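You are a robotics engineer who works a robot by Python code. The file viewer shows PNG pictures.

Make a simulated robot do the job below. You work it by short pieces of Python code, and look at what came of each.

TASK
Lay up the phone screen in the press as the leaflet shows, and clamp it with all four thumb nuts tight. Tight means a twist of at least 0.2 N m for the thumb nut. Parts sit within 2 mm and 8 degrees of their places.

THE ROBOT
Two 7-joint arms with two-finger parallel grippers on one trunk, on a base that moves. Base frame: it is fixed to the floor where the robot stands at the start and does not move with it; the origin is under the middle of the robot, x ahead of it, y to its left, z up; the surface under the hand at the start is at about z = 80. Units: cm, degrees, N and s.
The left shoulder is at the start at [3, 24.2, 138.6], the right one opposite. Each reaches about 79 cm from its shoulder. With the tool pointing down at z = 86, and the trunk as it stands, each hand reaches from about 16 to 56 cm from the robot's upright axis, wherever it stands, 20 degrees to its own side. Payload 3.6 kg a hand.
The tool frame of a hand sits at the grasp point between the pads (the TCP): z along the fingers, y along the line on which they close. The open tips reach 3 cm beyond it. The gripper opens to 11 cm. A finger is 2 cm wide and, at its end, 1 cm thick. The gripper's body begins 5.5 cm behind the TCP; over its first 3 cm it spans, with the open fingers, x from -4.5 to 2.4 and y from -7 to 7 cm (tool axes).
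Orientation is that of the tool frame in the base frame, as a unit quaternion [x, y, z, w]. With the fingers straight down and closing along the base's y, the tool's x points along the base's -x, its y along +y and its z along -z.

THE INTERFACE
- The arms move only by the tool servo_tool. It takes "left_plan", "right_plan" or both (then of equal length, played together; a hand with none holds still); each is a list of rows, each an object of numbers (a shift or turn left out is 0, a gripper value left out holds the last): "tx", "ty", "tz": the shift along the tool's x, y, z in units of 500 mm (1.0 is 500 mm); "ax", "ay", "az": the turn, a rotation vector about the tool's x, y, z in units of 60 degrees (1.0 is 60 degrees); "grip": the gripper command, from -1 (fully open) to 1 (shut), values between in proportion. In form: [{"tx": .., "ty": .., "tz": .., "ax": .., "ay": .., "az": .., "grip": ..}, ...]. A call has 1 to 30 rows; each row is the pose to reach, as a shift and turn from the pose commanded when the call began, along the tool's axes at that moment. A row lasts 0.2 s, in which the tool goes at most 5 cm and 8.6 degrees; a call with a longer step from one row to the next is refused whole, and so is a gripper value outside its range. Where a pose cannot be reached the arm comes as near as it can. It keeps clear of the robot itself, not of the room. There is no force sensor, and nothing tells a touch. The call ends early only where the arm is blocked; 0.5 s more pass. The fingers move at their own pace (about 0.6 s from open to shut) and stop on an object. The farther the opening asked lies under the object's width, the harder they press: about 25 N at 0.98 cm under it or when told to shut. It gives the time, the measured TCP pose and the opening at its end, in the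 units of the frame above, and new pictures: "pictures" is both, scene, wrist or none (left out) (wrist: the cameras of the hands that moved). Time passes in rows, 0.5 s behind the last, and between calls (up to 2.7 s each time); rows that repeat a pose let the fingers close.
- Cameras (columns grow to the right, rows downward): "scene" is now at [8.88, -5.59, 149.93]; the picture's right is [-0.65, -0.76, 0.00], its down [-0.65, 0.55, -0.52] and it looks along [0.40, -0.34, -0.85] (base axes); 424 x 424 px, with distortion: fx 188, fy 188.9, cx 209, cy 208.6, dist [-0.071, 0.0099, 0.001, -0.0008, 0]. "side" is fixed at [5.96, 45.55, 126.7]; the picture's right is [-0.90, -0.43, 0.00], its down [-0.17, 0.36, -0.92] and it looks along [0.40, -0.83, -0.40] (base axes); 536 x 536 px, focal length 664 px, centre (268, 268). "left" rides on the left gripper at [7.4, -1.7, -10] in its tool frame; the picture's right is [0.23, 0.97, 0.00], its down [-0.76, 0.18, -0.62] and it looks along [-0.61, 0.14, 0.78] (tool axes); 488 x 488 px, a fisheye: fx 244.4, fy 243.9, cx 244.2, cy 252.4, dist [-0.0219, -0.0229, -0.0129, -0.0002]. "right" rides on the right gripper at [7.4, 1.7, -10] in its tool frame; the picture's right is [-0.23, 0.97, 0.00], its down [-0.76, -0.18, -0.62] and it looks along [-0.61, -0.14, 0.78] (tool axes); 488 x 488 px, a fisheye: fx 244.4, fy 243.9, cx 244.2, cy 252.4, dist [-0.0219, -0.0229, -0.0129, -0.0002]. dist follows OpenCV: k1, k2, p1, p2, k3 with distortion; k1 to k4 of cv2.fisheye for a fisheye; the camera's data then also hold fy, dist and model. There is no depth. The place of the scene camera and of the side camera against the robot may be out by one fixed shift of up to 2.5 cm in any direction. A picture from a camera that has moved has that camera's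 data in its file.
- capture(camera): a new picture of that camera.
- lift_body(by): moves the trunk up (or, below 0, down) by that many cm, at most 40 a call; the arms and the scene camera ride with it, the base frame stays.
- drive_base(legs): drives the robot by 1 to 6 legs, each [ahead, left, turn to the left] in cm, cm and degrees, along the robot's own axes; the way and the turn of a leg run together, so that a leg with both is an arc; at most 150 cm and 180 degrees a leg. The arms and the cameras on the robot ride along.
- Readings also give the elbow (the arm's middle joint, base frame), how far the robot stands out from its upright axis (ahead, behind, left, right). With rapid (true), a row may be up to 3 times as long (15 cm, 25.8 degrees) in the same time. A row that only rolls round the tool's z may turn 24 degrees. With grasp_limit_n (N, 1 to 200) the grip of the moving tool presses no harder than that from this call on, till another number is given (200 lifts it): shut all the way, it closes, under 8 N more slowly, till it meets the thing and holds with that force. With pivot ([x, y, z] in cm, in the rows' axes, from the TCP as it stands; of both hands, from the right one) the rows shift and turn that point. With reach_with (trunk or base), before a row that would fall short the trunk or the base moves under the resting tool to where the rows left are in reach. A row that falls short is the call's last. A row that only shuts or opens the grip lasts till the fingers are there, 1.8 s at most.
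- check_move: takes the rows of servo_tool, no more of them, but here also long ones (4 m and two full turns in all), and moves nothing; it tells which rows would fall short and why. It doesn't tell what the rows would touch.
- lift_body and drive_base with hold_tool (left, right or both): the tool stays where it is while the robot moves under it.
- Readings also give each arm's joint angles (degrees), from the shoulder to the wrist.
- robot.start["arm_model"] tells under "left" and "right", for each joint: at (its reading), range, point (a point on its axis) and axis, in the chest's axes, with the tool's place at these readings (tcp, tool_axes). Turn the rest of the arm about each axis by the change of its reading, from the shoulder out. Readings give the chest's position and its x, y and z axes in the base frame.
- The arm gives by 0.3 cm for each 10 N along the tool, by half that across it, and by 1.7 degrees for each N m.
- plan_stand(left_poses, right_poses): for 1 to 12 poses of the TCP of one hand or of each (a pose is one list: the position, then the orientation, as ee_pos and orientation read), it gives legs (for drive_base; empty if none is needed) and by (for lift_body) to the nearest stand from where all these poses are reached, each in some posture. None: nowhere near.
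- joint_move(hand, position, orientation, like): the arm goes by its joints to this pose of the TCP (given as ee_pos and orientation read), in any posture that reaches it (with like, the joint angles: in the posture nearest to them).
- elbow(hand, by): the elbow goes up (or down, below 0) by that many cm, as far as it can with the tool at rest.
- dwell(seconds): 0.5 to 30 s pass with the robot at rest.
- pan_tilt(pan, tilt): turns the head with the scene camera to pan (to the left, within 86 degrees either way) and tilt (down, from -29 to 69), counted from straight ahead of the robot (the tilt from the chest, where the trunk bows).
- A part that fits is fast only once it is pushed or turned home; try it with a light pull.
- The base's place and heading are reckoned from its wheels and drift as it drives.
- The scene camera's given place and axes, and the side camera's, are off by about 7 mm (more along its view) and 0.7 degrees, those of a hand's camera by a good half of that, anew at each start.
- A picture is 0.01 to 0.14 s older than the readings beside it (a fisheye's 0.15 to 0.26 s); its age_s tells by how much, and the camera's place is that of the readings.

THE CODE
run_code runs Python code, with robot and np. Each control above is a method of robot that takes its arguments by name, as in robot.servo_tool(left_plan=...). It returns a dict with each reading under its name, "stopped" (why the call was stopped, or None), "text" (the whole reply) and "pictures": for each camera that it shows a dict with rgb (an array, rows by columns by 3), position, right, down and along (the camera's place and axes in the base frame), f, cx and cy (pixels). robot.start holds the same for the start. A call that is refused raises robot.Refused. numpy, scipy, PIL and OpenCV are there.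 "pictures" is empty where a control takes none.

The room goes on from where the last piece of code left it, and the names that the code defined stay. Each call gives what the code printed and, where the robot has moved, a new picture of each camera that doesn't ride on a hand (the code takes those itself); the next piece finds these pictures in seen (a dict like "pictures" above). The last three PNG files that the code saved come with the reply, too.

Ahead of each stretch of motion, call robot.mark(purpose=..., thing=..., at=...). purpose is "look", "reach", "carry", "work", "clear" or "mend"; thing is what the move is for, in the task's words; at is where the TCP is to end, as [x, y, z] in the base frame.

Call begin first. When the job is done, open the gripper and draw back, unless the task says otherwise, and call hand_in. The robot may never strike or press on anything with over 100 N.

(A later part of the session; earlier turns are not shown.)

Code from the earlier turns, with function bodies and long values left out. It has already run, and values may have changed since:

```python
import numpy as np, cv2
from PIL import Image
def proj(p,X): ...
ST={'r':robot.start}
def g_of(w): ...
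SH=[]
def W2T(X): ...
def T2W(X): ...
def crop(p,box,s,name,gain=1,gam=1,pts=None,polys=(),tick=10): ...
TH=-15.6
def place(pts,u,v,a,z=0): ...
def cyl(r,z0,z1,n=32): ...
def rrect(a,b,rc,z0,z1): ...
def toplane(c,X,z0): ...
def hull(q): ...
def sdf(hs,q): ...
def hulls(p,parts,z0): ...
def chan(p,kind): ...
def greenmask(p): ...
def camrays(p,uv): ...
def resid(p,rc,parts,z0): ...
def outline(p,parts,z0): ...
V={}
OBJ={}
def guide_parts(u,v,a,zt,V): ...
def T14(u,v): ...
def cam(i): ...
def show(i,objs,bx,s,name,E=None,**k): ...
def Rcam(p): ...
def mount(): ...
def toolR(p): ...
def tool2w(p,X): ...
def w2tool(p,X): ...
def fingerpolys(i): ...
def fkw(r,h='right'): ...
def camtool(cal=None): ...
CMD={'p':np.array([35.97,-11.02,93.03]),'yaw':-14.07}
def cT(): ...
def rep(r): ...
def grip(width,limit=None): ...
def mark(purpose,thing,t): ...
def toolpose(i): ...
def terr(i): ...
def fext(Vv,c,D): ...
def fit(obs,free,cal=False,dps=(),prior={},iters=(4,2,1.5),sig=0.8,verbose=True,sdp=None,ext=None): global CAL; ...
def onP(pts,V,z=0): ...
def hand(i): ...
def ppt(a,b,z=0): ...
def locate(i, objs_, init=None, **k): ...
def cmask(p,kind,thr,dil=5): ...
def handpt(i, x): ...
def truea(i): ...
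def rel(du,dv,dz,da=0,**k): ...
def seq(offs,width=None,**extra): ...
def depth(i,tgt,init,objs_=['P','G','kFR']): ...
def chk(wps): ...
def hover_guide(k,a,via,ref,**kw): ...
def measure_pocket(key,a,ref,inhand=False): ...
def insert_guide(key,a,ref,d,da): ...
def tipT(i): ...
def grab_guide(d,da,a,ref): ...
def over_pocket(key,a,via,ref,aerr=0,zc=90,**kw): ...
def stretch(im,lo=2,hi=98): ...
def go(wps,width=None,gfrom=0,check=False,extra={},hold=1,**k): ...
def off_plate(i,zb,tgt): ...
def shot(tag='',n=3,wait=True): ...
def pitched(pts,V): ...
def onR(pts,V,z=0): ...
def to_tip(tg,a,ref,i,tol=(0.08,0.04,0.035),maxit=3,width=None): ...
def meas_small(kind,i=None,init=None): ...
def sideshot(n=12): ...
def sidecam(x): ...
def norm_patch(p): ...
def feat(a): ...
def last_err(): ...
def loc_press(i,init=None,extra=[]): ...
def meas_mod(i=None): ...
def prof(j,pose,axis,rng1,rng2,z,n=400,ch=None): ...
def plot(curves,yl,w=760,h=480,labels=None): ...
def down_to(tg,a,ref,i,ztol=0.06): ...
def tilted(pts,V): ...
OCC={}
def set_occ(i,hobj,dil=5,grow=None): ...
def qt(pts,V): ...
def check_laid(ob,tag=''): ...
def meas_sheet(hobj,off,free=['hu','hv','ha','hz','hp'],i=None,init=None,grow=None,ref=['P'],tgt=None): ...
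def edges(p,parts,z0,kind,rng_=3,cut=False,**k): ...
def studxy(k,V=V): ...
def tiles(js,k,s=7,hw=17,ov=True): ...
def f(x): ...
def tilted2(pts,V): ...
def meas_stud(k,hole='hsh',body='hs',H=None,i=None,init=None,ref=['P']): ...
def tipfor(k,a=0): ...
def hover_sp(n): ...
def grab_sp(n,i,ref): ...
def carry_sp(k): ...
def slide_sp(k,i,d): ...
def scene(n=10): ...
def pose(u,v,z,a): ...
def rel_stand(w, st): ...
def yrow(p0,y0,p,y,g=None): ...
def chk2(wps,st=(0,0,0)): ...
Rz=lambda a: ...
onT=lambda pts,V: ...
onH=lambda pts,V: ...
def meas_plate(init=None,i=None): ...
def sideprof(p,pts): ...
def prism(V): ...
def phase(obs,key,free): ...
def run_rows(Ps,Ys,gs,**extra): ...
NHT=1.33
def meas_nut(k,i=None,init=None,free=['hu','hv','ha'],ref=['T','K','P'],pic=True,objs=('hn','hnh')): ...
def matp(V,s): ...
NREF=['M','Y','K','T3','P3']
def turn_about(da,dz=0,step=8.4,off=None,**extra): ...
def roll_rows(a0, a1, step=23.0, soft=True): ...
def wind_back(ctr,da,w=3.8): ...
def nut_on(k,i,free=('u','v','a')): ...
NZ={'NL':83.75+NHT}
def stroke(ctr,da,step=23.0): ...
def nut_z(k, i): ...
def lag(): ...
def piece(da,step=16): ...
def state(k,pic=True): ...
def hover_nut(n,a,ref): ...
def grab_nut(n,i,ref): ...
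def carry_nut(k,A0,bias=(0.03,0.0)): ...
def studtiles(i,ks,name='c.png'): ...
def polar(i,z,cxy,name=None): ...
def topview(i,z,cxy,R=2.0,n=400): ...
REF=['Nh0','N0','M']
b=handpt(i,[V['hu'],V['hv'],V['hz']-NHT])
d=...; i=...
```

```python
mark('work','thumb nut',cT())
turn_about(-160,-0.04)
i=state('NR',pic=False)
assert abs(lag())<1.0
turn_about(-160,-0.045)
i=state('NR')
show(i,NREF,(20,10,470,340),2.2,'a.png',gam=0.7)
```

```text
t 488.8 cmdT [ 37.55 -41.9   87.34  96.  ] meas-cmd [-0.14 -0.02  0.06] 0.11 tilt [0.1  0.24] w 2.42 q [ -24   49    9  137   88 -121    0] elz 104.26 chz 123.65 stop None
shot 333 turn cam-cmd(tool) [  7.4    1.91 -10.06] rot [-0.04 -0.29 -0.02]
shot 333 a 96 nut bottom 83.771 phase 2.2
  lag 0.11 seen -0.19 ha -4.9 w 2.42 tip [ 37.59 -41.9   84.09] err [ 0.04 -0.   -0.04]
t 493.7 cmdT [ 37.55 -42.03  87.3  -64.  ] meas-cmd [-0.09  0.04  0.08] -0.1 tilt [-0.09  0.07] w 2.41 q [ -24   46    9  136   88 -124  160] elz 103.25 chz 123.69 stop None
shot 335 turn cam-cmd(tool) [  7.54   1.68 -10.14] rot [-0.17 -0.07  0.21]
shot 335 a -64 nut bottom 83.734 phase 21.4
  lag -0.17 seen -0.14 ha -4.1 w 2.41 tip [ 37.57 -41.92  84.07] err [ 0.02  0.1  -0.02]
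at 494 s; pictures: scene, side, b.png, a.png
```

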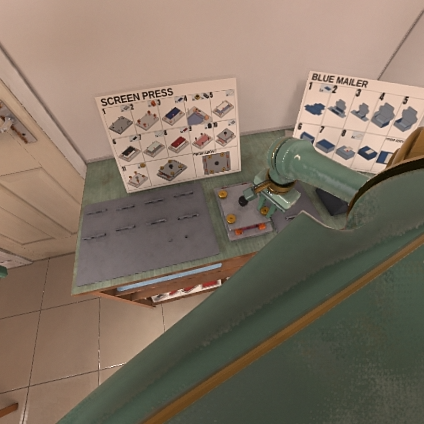

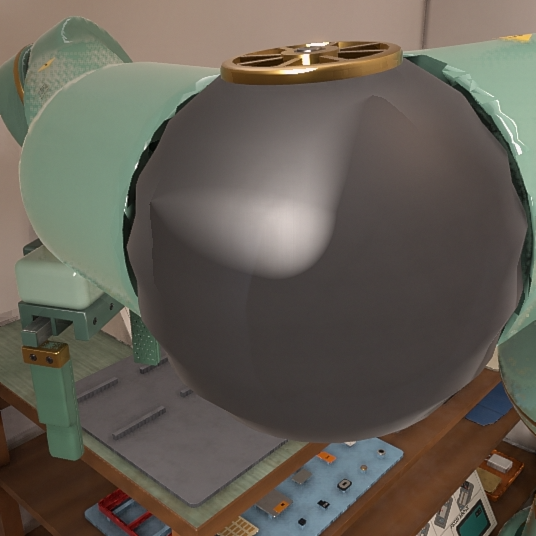

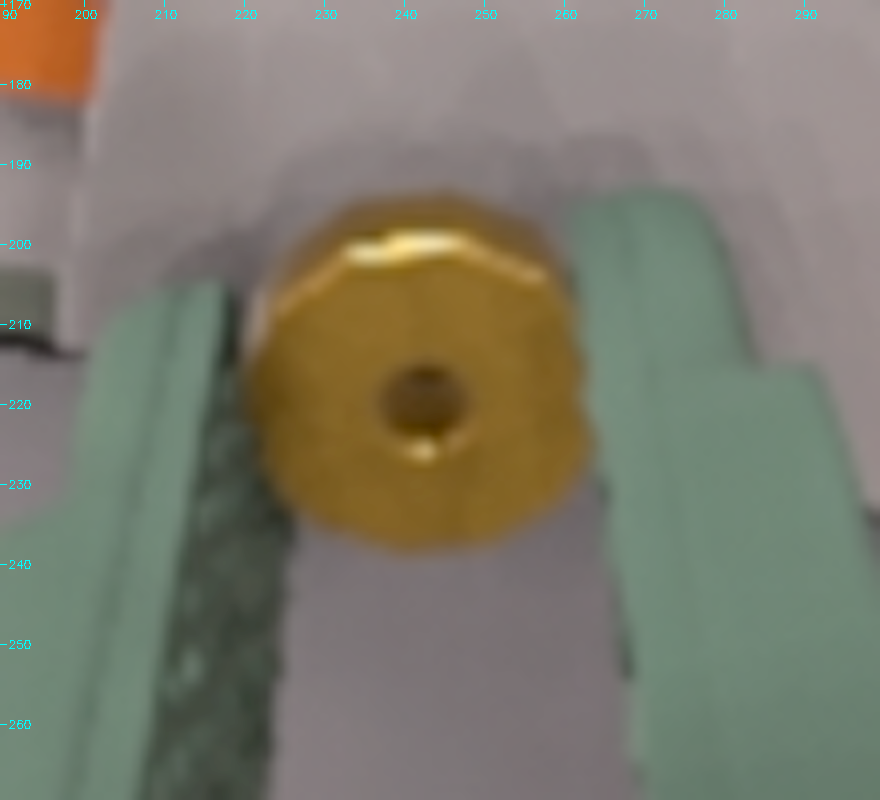

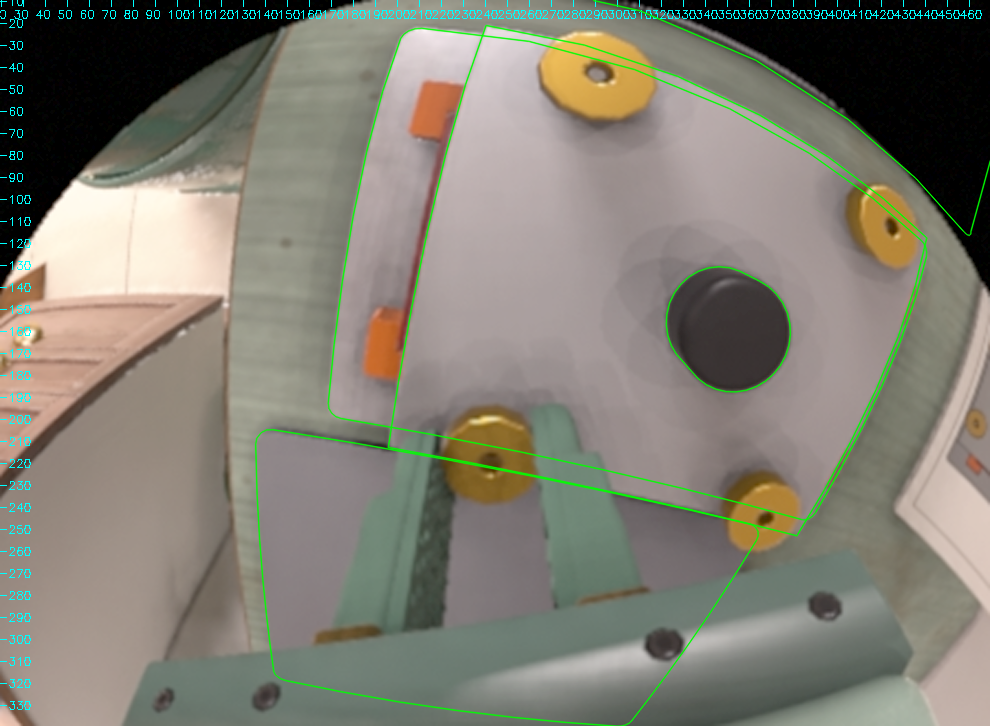

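```python
CT=[37.545,-41.97,87.33]
NZ['NR']=83.745+NHT
mark('work','thumb nut',CT)
c=cT();As=[c[3],c[3]+5]+list(roll_rows(c[3]+5,c[3]+330))
run_rows([CMD['p']+np.array([0,0,0.08])]+[T2W(np.array(CT,float))]*(len(As)-1),[a+TH for a in As],[g_of(3.8)]*len(As))
i=shot('open',n=6);locate(i,NREF,init=[0.05,0.05,-0.2,0]);nut_on('NR',i);print(V['hu'],V['hv'],V['ha'],terr(i))
```

```text
t 498.5 cmdT [ 37.54 -41.97  87.33 266.  ] meas-cmd [-0.14  0.02 -0.23] 0.38 tilt [-0.12 -0.23] w 3.81 q [ -25   54    6  136   86 -115 -170] elz 106.78 chz 123.61 stop None
shot 337 open cam-cmd(tool) [ 7.52  1.59 -9.86] rot [ 0.09 -0.17 -0.17]
dp 337 [ 0.12 -0.04 -0.13  0.27 -0.06 -0.03] true-cmd [ 0.05  0.1  -0.2  -0.04  0.1   0.04]
res 337Y:26/0.45 337K:60/0.22 337T3:182/0.22 337P3:130/0.38
hu=0.034(0.01) hv=-0.035(0.01) ha=-5.031(1.91)
res 338hn:109/0.27
tip [ 37.59 -41.87  83.92] nut - stud [-0.03  0.02]
0.033778520989362015 -0.0348523338895922 -5.03052367559515 [ 0.04955266  0.09948416 -0.19573628 -0.04174923  0.09586699  0.04241192]
at 499 s; pictures: scene, side, b.png
```

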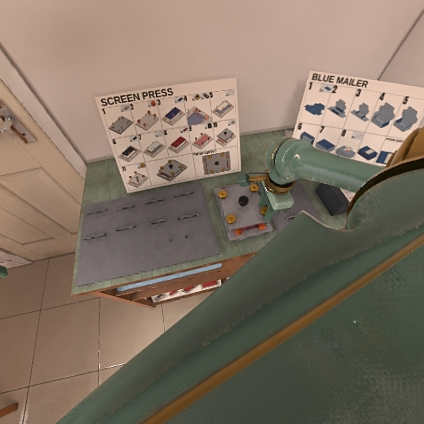

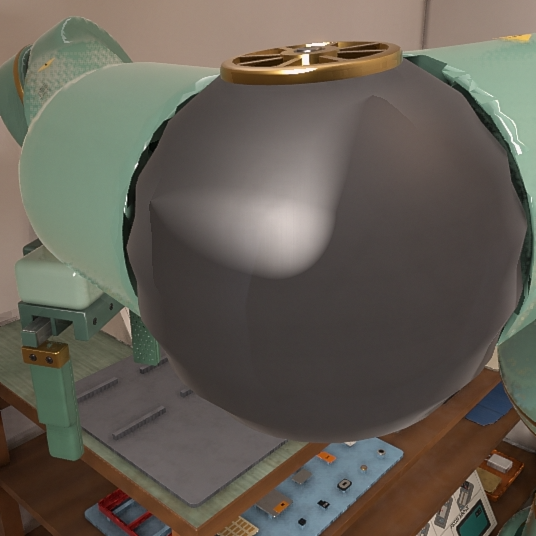

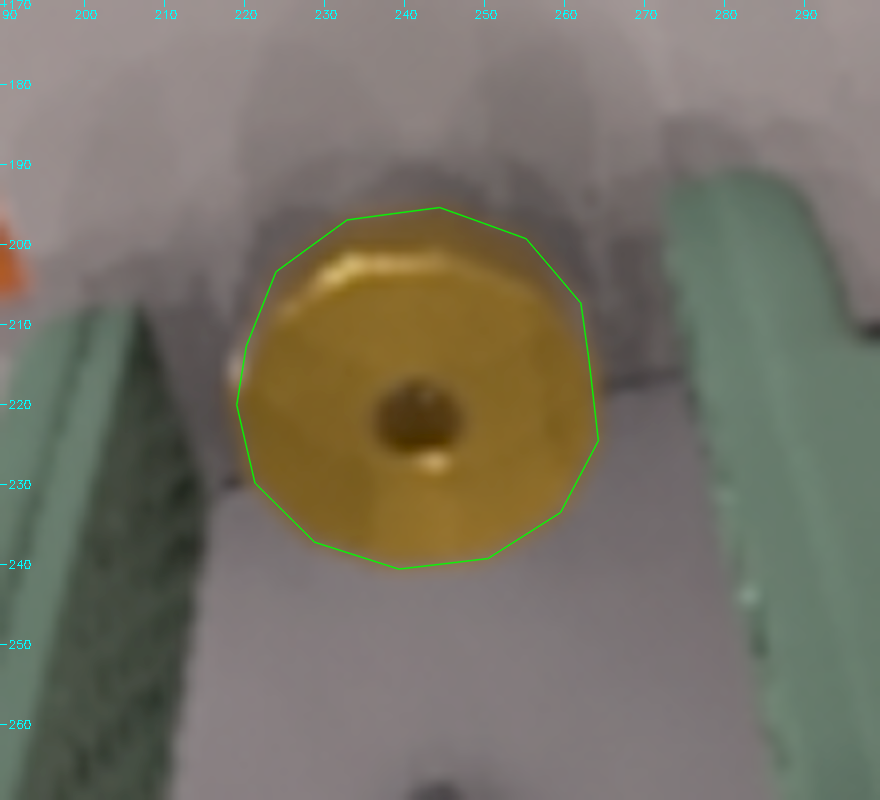

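```python
stroke(CT,-333)
V.update(hu=0.04,hv=0.02);i=state('NR',pic=False)
for k in range(2):
    assert lag()<0.3 and tipT(i)[2]>83.72
    wind_back(CT,330)
    stroke(CT,-330)
    V['hz']-=0.05;i=state('NR')
```

```text
t 503.1 cmdT [ 37.54 -41.97  87.33 -67.  ] meas-cmd [-0.17  0.04 -0.27] -0.34 tilt [-0.18  0.31] w 2.57 q [ -24   46   10  136   88 -124  162] elz 103.2 chz 123.43 stop None
shot 339 turn cam-cmd(tool) [ 7.32  1.7  -9.99] rot [-0.06  0.29  0.42]
shot 339 a -67 nut bottom 83.666 phase 18.3
  lag -0.59 seen -0.47 ha -4.2 w 2.57 tip [ 37.54 -41.87  83.9 ] err [-0.    0.1  -0.22]
t 507.9 cmdT [ 37.54 -41.97  87.33 263.  ] meas-cmd [-0.12  0.04 -0.08] 0.27 tilt [-0.22  0.13] w 3.78 q [ -26   54    7  137   86 -114 -167] elz 106.51 chz 123.48 stop None
t 512.0 cmdT [ 37.54 -41.97  87.33 -67.  ] meas-cmd [-0.02 -0.02 -0.21] -0.43 tilt [0.08 0.09] w 2.57 q [ -24   46    9  136   88 -124  163] elz 103.42 chz 123.64 stop None
shot 341 turn cam-cmd(tool) [ 7.54  1.63 -9.96] rot [-0.15  0.14  0.53]
shot 341 a -67 nut bottom 83.564 phase 16.4
  lag -0.43 seen -0.47 ha -4.1 w 2.57 tip [ 37.55 -41.88  83.95] err [ 0.01  0.09 -0.17]
t 516.6 cmdT [ 37.54 -41.97  87.33 263.  ] meas-cmd [-0.04 -0.07 -0.21] 0.01 tilt [0.03 0.16] w 3.78 q [ -26   54    7  137   86 -114 -167] elz 106.46 chz 123.46 stop None
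t 520.7 cmdT [ 37.54 -41.97  87.33 -67.  ] meas-cmd [-0.07  0.   -0.27] -0.43 tilt [0.15 0.17] w 2.44 q [ -24   45   10  136   88 -124  162] elz 103.22 chz 123.58 stop None
shot 343 turn cam-cmd(tool) [ 7.39  1.68 -9.67] rot [-0.13  0.18  0.45]
shot 343 a -67 nut bottom 83.466 phase 16.9
  lag -0.43 seen -0.43 ha -5.7 w 2.44 tip [ 37.56 -41.9   83.78] err [ 0.02  0.07 -0.34]
at 521 s; pictures: scene, side, b.png
```

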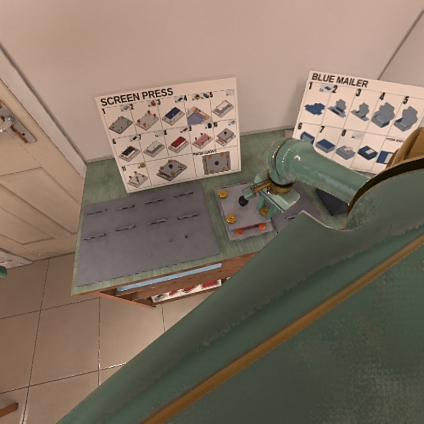

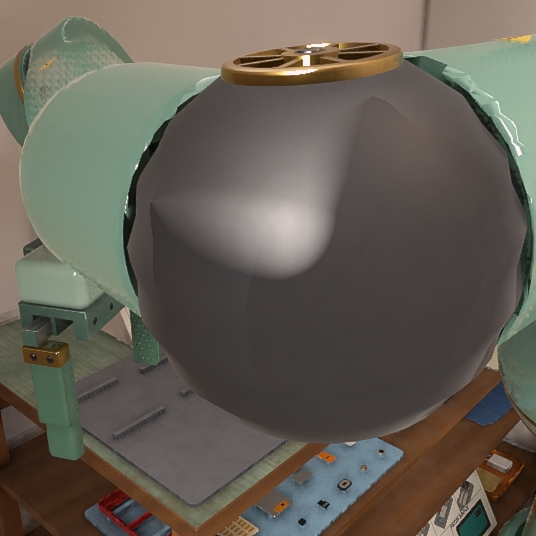

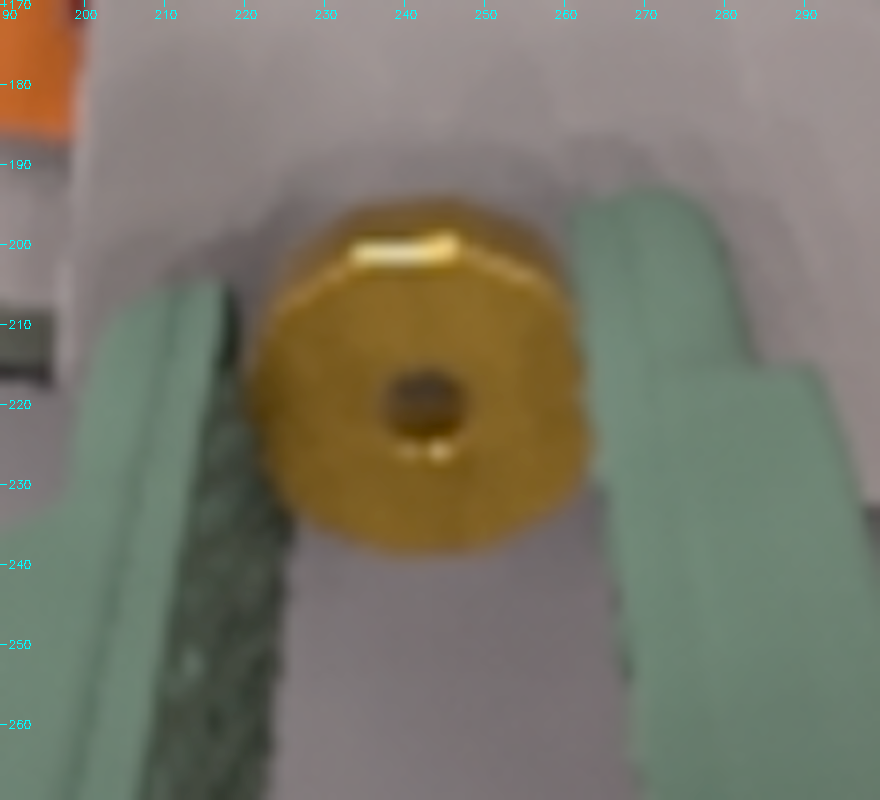

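```python
wind_back(CT,330)
stroke(CT,-240,step=20)
I=[state('NR',pic=False)]
piece(-15,step=7.5);I.append(state('NR',pic=False))
piece(-15,step=7.5);I.append(state('NR',pic=False))
Image.fromarray(np.hstack([crop(SH[i],(215,187,270,245),7,None,gam=0.7,tick=0) for i in I])).save('a.png')
Image.fromarray(np.hstack([topview(j,83.45+NHT,(37.57,-41.91)) for j in I])).save('b.png')
```

```text
t 525.5 cmdT [ 37.54 -41.97  87.33 263.  ] meas-cmd [-0.15 -0.03 -0.07] 0.01 tilt [-0.25 -0.03] w 3.82 q [ -25   54    6  136   86 -115 -167] elz 106.55 chz 123.62 stop None
t 529.0 cmdT [ 37.54 -41.97  87.33  23.  ] meas-cmd [-0.13  0.01 -0.06] 0.05 tilt [-0.23 -0.01] w 2.59 q [ -24   47    8  136   88 -123   73] elz 103.84 chz 123.75 stop None
shot 345 turn cam-cmd(tool) [  7.44   1.84 -10.01] rot [-0.03  0.19  0.13]
shot 345 a 23 nut bottom 83.951 phase 8.7
  lag 0.05 seen 0.13 ha 12.2 w 2.59 tip [ 37.44 -41.98  83.98] err [-0.1  -0.01 -0.14]
t 530.3 cmdT [ 37.54 -41.97  87.33   8.  ] meas-cmd [-0.16 -0.   -0.06] -0.08 tilt [-0.11  0.12] w 2.51 q [ -24   47    8  136   88 -122   87] elz 104.07 chz 123.75 stop None
shot 347 turn cam-cmd(tool) [ 7.52  1.89 -9.92] rot [-0.14  0.1   0.15]
shot 347 a 8 nut bottom 83.885 phase 8.6
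  lag -0.08 seen 0.23 ha 6.9 w 2.51 tip [ 37.38 -41.93  83.97] err [-0.17  0.04 -0.15]
t 531.5 cmdT [ 37.54 -41.97  87.33  -7.  ] meas-cmd [-0.12 -0.   -0.06] 0.7 tilt [-0.25 -0.07] w 2.53 q [ -24   47    9  137   88 -123  102] elz 103.7 chz 123.6 stop None
shot 349 turn cam-cmd(tool) [ 7.62  1.65 -9.9 ] rot [-0.01 -0.05 -0.4 ]
shot 349 a -7 nut bottom 83.409 phase 7.8
  lag 0.34 seen 0.56 ha -12.7 w 2.51 tip [ 37.48 -41.92  83.97] err [-0.06  0.05 -0.15]
at 532 s; pictures: scene, side, a.png, b.png
```

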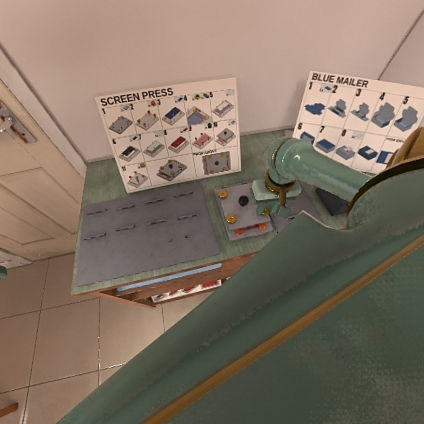

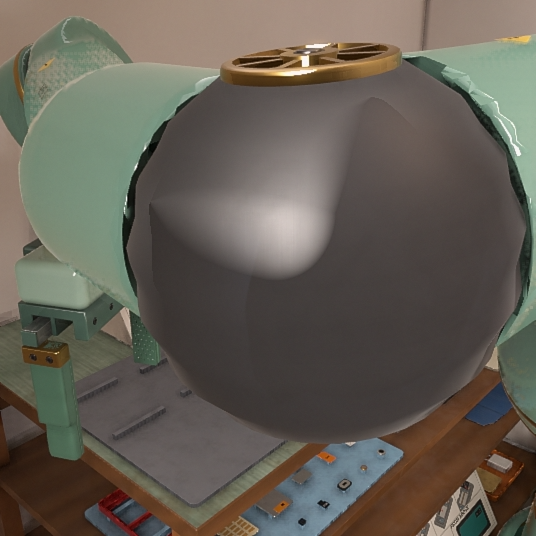

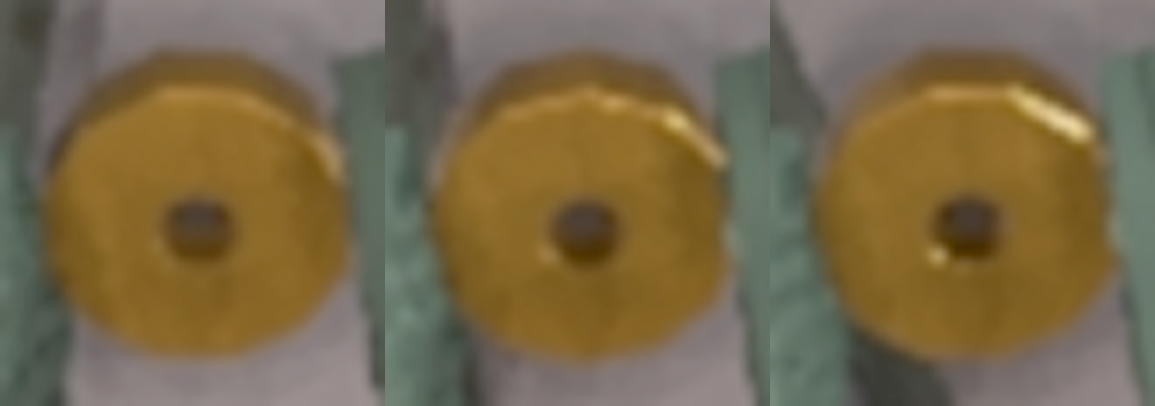

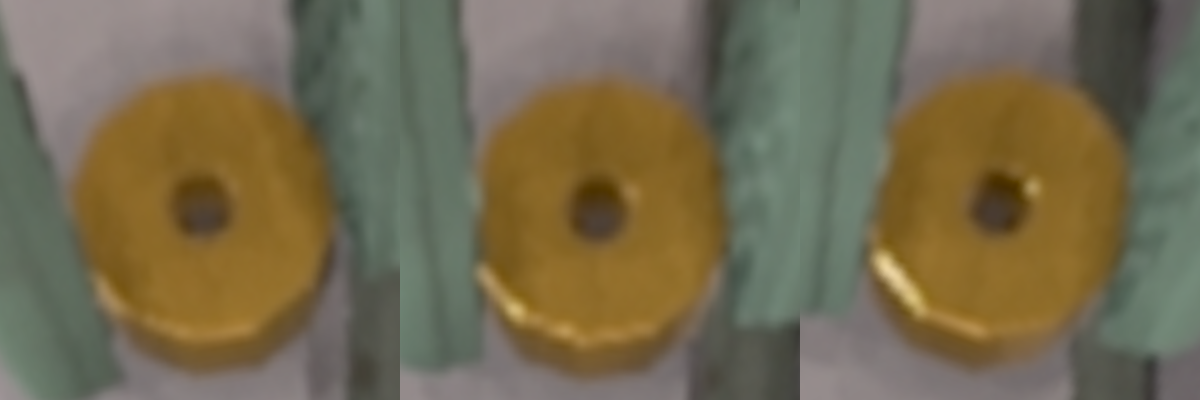

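```python
c=cT();CT=[37.615,-31.265,87.36]
print(chk2([[c[0],c[1],90.3,0],[CT[0],CT[1],90.3,25],CT+[30],CT+[-15]]))
mark('clear','thumb nut',c+[0,0,3,0]);grip(3.9)
mark('reach','thumb nut',CT)
go([[c[0],c[1],90.3,0],[CT[0],CT[1],90.3,0],CT+[32]],hold=0,w=8.3,rad=1.6,yspan=(0.1,0.85))
NZ['NL']=83.45+NHT
V.update(hu=0.04,hv=0.02)
i0=shot('open',n=8);locate(i0,NREF,init=[0.05,0.03,-0.2,0]);nut_on('NL',i0);print(V['hu'],V['hv'],V['ha'],terr(i0));nut_z('NL',i0)
show(i0,NREF,(20,10,470,340),2.2,'a.png',gam=0.7)
```

```text
every row is in reach
t 532.5 cmdT [ 37.54 -41.97  87.33  -7.  ] meas-cmd [-0.16  0.08 -0.19] -0.13 tilt [-0.11  0.02] w 3.89 q [ -24   47    9  137   88 -123  103] elz 103.51 chz 123.6 stop None
t 534.5 cmdT [ 37.62 -31.27  87.36  32.  ] meas-cmd [-0.08 -0.13 -0.15] -0.19 tilt [-0.23 -0.03] w 3.89 q [   4   44  -23  134   92 -136   90] elz 100.33 chz 123.64 stop None
shot 351 open cam-cmd(tool) [ 7.48  1.85 -9.95] rot [-0.11  0.05  0.11]
dp 351 [ 0.04  0.08 -0.07  0.04  0.02  0.01] true-cmd [-0.07  0.01 -0.1   0.08  0.19 -0.18]
res 351M:63/0.33 351Y:48/0.37 351K:56/0.15 351T3:151/0.18 351P3:88/0.60
hu=0.099(0.01) hv=-0.053(0.01) ha=-11.744(1.77)
res 352hn:116/0.28
tip [ 37.55 -31.26  84.05] nut - stud [-0.01 -0.01]
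0.09850140391992751 -0.05261241770005555 -11.743627919404695 [-0.06543778  0.00516243 -0.10452485  0.08076233  0.19257899 -0.17804004]
shot 351 a 32 nut bottom 83.43 phase 19.4
at 535 s; pictures: scene, side, b.png, a.png
```

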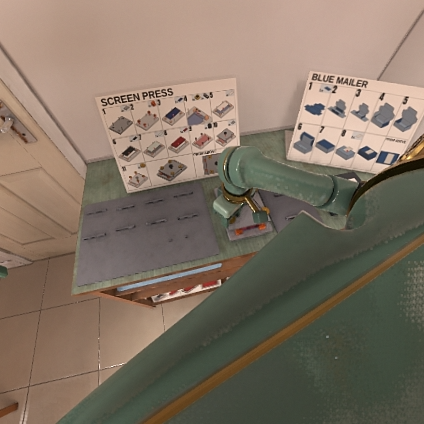

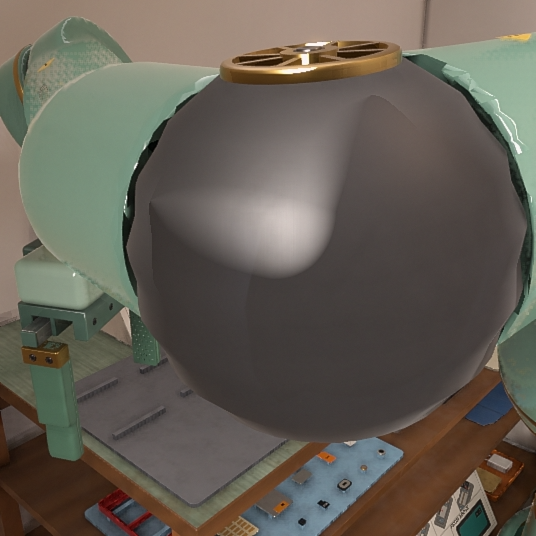

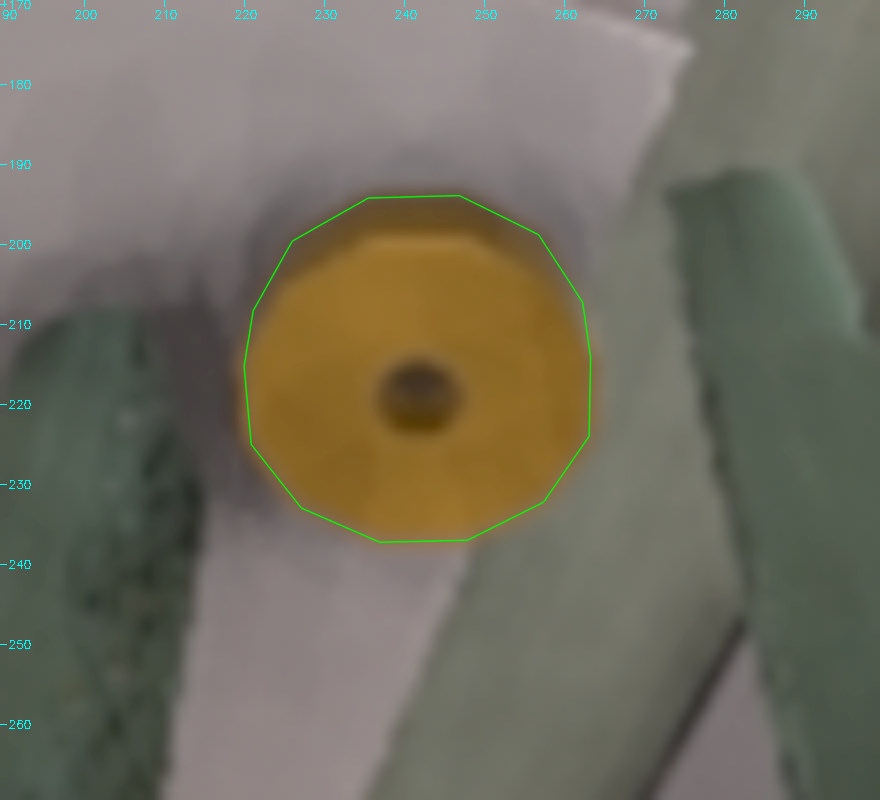

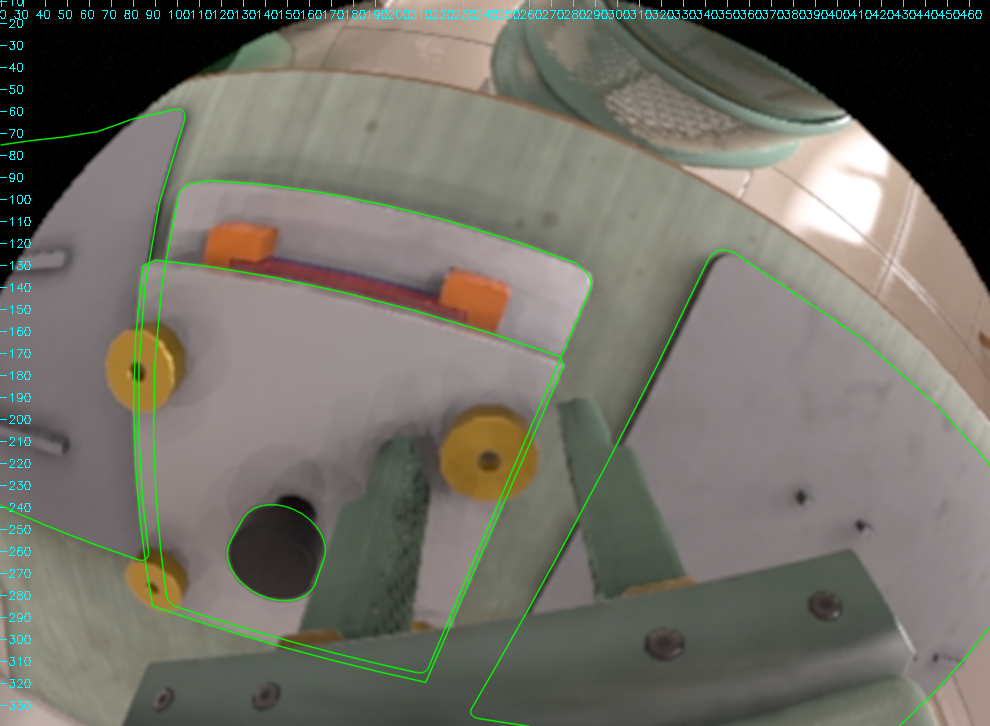

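```python
CT=[37.665,-31.28,87.30]
mark('work','thumb nut',CT)
stroke(CT,-45,step=12)
i=state('NL',pic=False)
Image.fromarray(np.hstack([topview(j,83.45+NHT,studxy('NL')) for j in (i0,i)])).save('b.png')
Image.fromarray(np.hstack([crop(SH[j],(215,187,270,245),7,None,gam=0.7,tick=0) for j in (i0,i)])).save('a.png')
```

```text
t 536.8 cmdT [ 37.66 -31.28  87.3  -13.  ] meas-cmd [-0.02 -0.05 -0.12] -0.0 tilt [0.17 0.19] w 2.59 q [   4   44  -22  134   91 -136  134] elz 100.38 chz 123.66 stop None
shot 353 turn cam-cmd(tool) [ 7.48  1.66 -9.98] rot [-0.27  0.1   0.15]
shot 353 a -13 nut bottom 83.429 phase 14.1
  lag -0.22 seen -0.11 ha 0.8 w 2.59 tip [ 37.63 -31.3   83.91] err [-0.04 -0.02 -0.18]
at 537 s; pictures: scene, side, b.png, a.png
```

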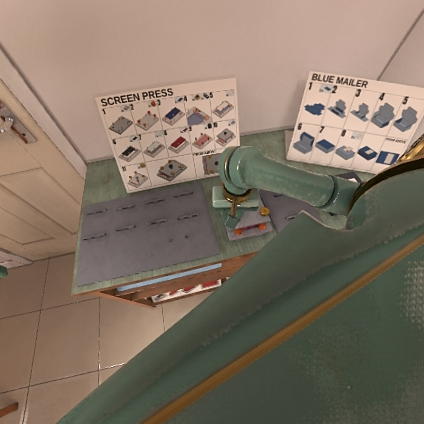

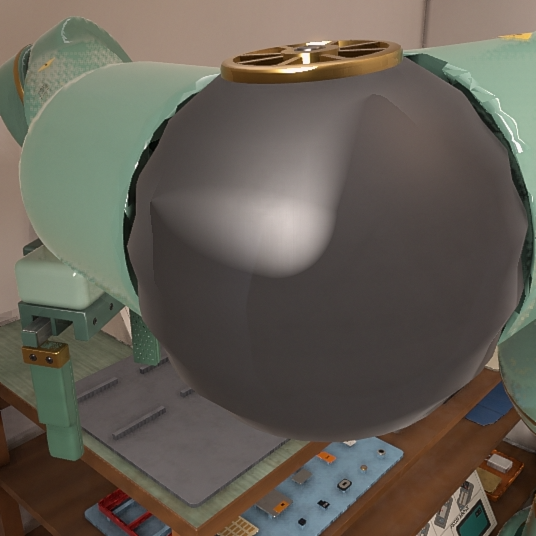

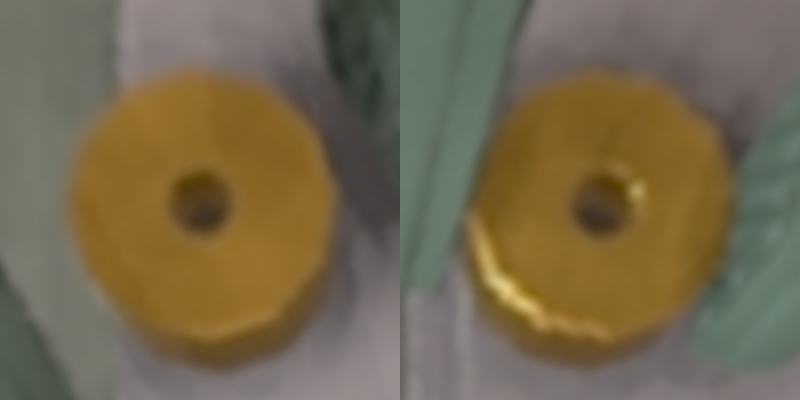

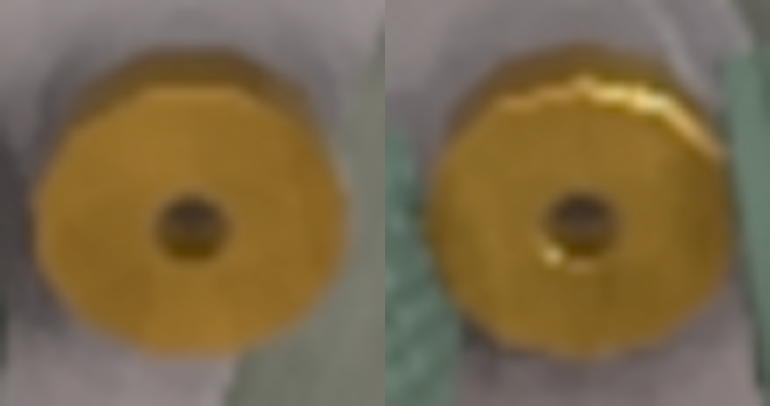

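```python
piece(-12,step=4)
i2=state('NL',pic=False)
Image.fromarray(np.hstack([topview(j,83.45+NHT,studxy('NL')) for j in (i0,i,i2)])).save('b.png')
Image.fromarray(np.hstack([crop(SH[j],(215,187,270,245),7,None,gam=0.7,tick=0) for j in (i0,i,i2)])).save('a.png')
```

```text
t 538.1 cmdT [ 37.66 -31.28  87.3  -25.  ] meas-cmd [-0.07 -0.04 -0.12] -0.0 tilt [-0.11  0.04] w 2.52 q [   4   44  -23  134   91 -135  146] elz 100.39 chz 123.65 stop None
shot 355 turn cam-cmd(tool) [ 7.44  1.62 -9.98] rot [-0.21  0.16  0.12]
shot 355 a -25 nut bottom 83.443 phase 24.9
  lag -0.11 seen 0.06 ha 12.0 w 2.52 tip [ 37.58 -31.31  83.9 ] err [-0.09 -0.03 -0.19]
at 539 s; pictures: scene, side, b.png, a.png
```

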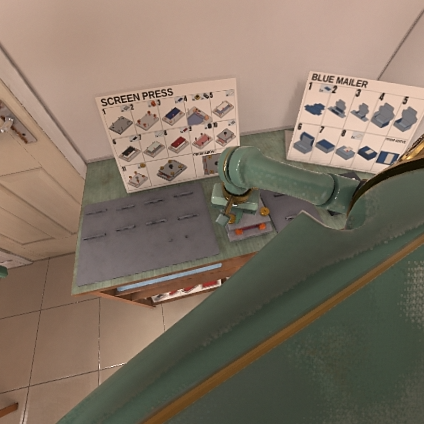

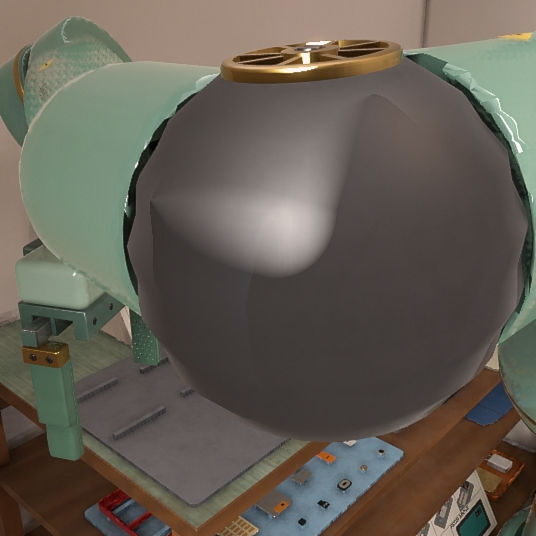

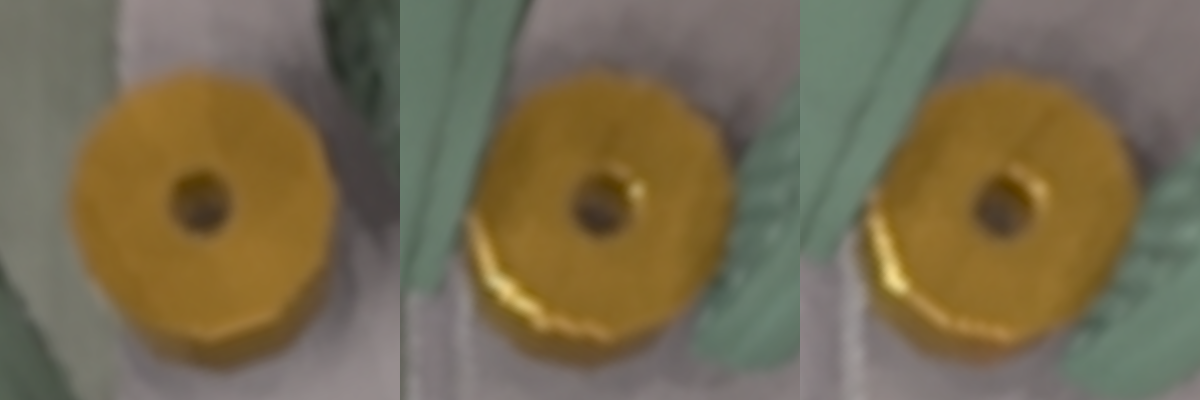

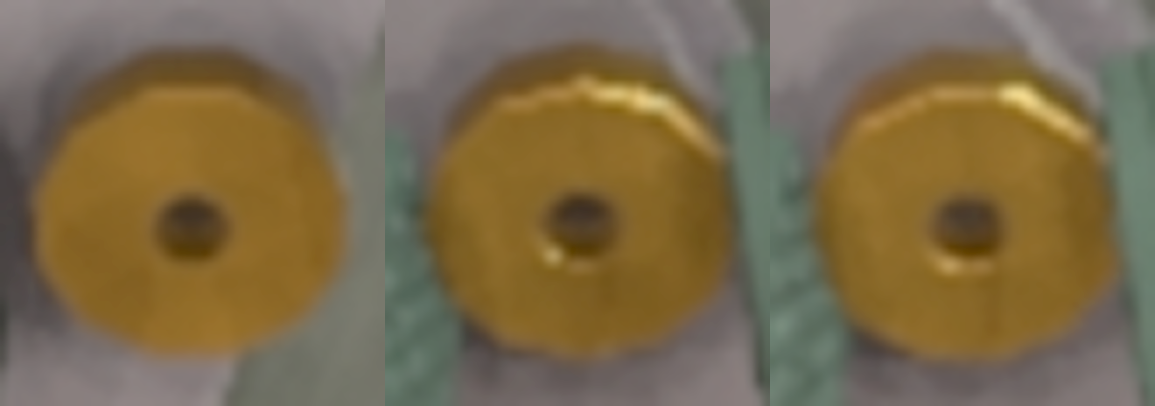

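```python
c=cT();E=[43.0,-36.0,100.0,-15]
print(chk2([[c[0],c[1],93,-22],E]))
mark('clear','thumb nut',E);grip(4.0)
go([[c[0],c[1],93.5,0],E],hold=0,width=7,gfrom=0.45,yspan=(0.3,1))
i=shot('final',n=10);OCC.pop(id(SH[i]['rgb']),None)
locate(i,NREF,init=[0.05,0.03,-0.2,0])
NP={}
for k in ('NL','NR','FL','FR'):
    V.update(hu=0,hv=0)
    V.update(xu=studxy(k)[0],xv=studxy(k)[1],xa=0,xz=83.45+NHT)
    OBJ['xn']=(lambda V:[place(prism(V),V['xu'],V['xv'],V['xa'],V['xz'])],84.6,'yellow',{'step':1.0,'usegm':False})
    fit([(i,'xn')],['xz','xa'],iters=(2,1.5),verbose=False);print(k,'bottom',round(V['xz']-NHT,3),'phase',round(V['xa']%30,1))
show(i,NREF,(100,20,400,260),3.5,'a.png',gam=0.7)
Image.fromarray(crop(SH[i],(130,40,370,240),4.5,None,gam=0.75,tick=0)).save('b.png')
```

```text
every row is in reach
t 539.2 cmdT [ 37.66 -31.28  87.3  -25.  ] meas-cmd [-0.09 -0.06 -0.03] -0.26 tilt [-0.21  0.08] w 4.03 q [   5   44  -23  134   92 -135  147] elz 100.64 chz 123.66 stop None
t 541.1 cmdT [ 43. -36. 100. -15.] meas-cmd [-0.17  0.03 -0.11] 0.11 tilt [-0.02  0.36] w 7.02 q [  22   69  -18  136  124 -131  139] elz 112.21 chz 123.66 stop None
shot 357 final cam-cmd(tool) [ 7.44  1.66 -9.97] rot [-0.3   0.3   0.01]
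dp 357 [-0.07 -0.01  0.03  0.18  0.11  0.04] true-cmd [ 0.03  0.08 -0.08  0.31  0.18  0.02]
res 357M:87/0.26 357Y:97/0.29 357K:47/0.17 357T3:134/0.32 357P3:118/0.28
NL bottom 83.313 phase 19.2
NR bottom 83.627 phase 3.4
FL bottom 83.639 phase 3.1
FR bottom 83.575 phase 0.4
at 542 s; pictures: scene, side, a.png, b.png
```

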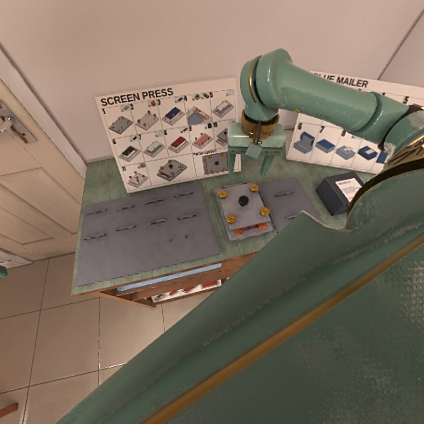

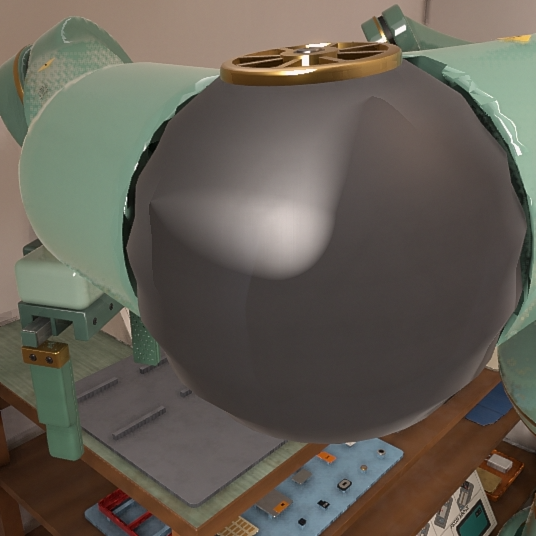

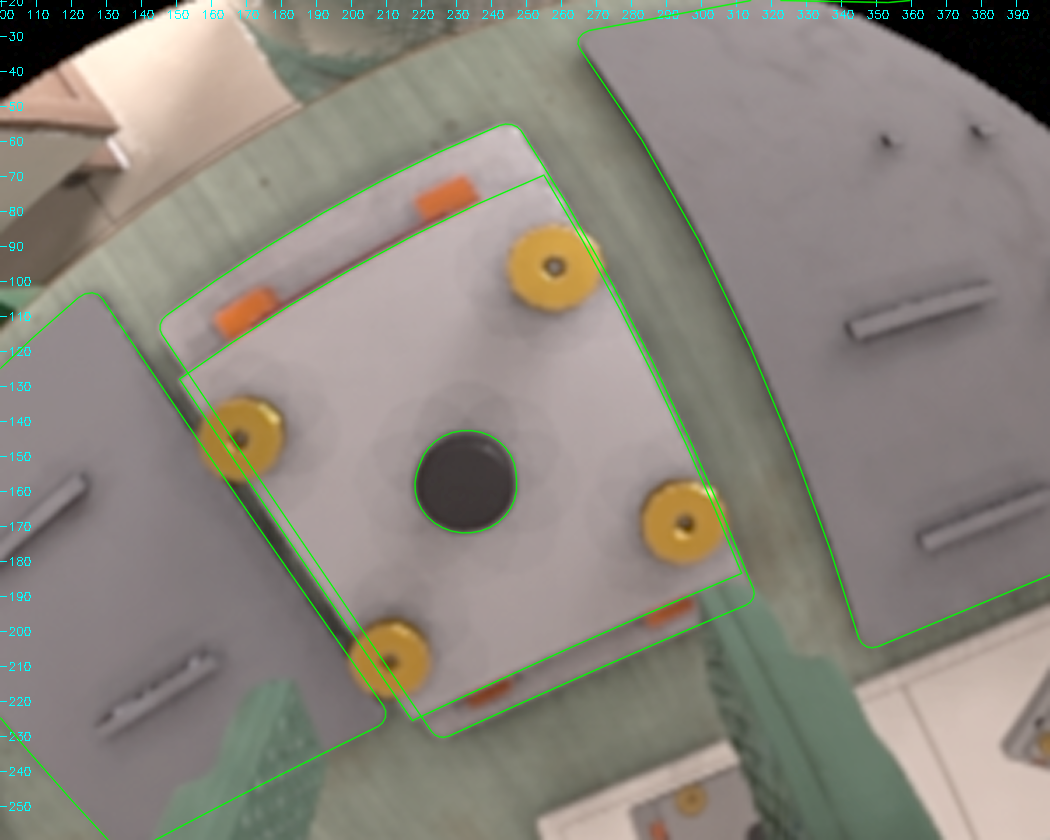

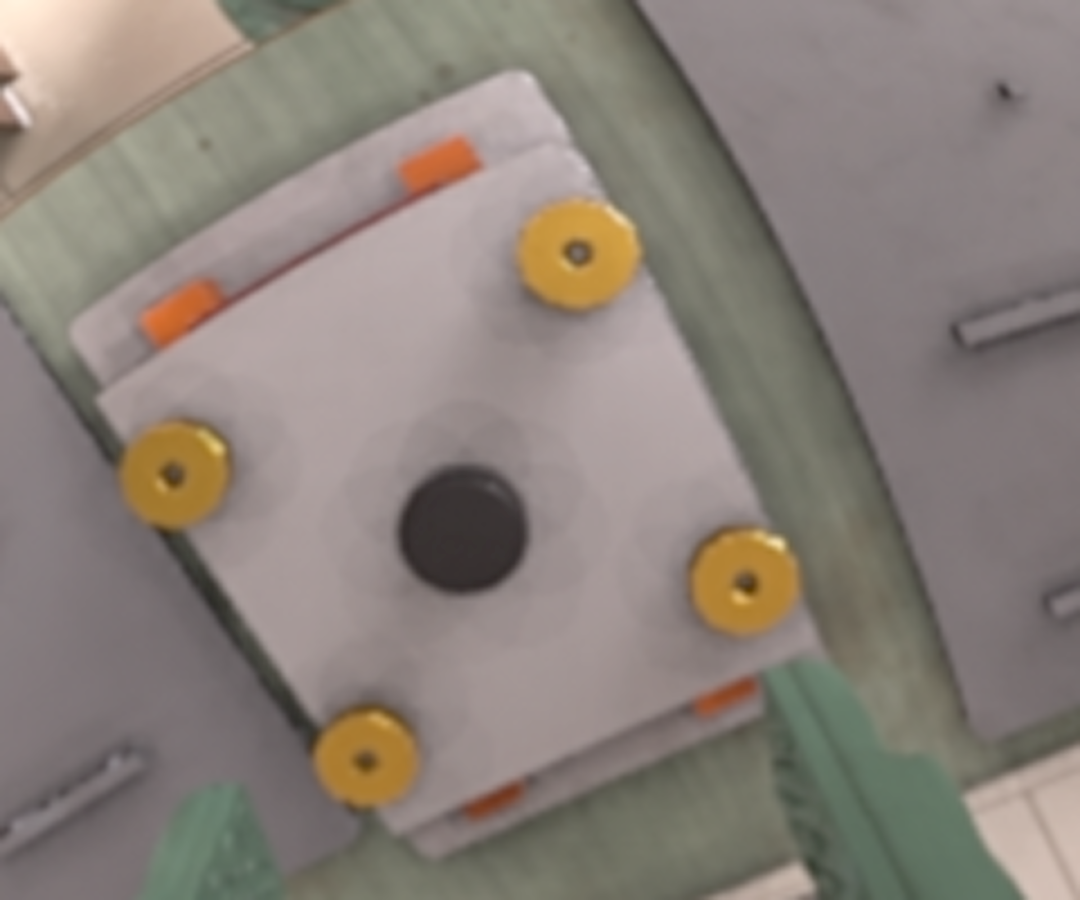

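```python
XY={'NL':studxy('NL')+[-0.01,-0.01],'NR':studxy('NR')+[-0.03,0.02],'FL':studxy('FL')+[-0.02,-0.04],'FR':studxy('FR')+[-0.03,0.01]}
tiles=[]
for j,ks in ((351,['NR']),(353,['NR']),(355,['NR']),(343,['NL','FL','FR']),(337,['NL','FR']),(345,['NR']),(347,['NR']),(349,['NR'])):
    o=OCC.pop(id(SH[j]['rgb']),None)
    for k in ks:
        V.update(xu=XY[k][0],xv=XY[k][1],xa=0,xz=83.5+NHT)
        c=proj(cam(j),T2W(np.r_[XY[k],84.4]));x,y=np.round(c).astype(int)
        if not(30<x<458 and 30<y<458):continue
        try:
            fit([(j,'xn')],['xz','xa'],iters=(2.5,1.5),verbose=False);print(j,k,'bottom',round(V['xz']-NHT,3))
            tiles.append(crop(SH[j],(x-28,y-28,x+28,y+28),5,None,gam=0.7,tick=0,polys=outline(cam(j),OBJ['xn'][0](V),84.6)))
        except Exception as e: print(j,k,e)
    if o is not None:OCC[id(SH[j]['rgb'])]=o
while len(tiles)%4:tiles.append(np.zeros_like(tiles[0]))
Image.fromarray(np.vstack([np.hstack(tiles[r:r+4]) for r in range(0,len(tiles),4)])).save('a.png')
s=robot.capture(camera='scene')['pictures']['scene']['rgb']
Image.fromarray(s[60:320,60:380]).resize((1280,1040),Image.BICUBIC).save('b.png')
```

```text
351 NR bottom 83.486
353 NR bottom 83.444
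355 NR bottom 83.454
343 NL bottom 83.487
343 FL bottom 83.53
343 FR bottom 83.472
337 NL bottom 83.446
337 FR bottom 83.497
345 NR bottom 83.378
347 NR bottom 83.337
349 NR bottom 83.46
at 542 s; pictures: a.png, b.png
```

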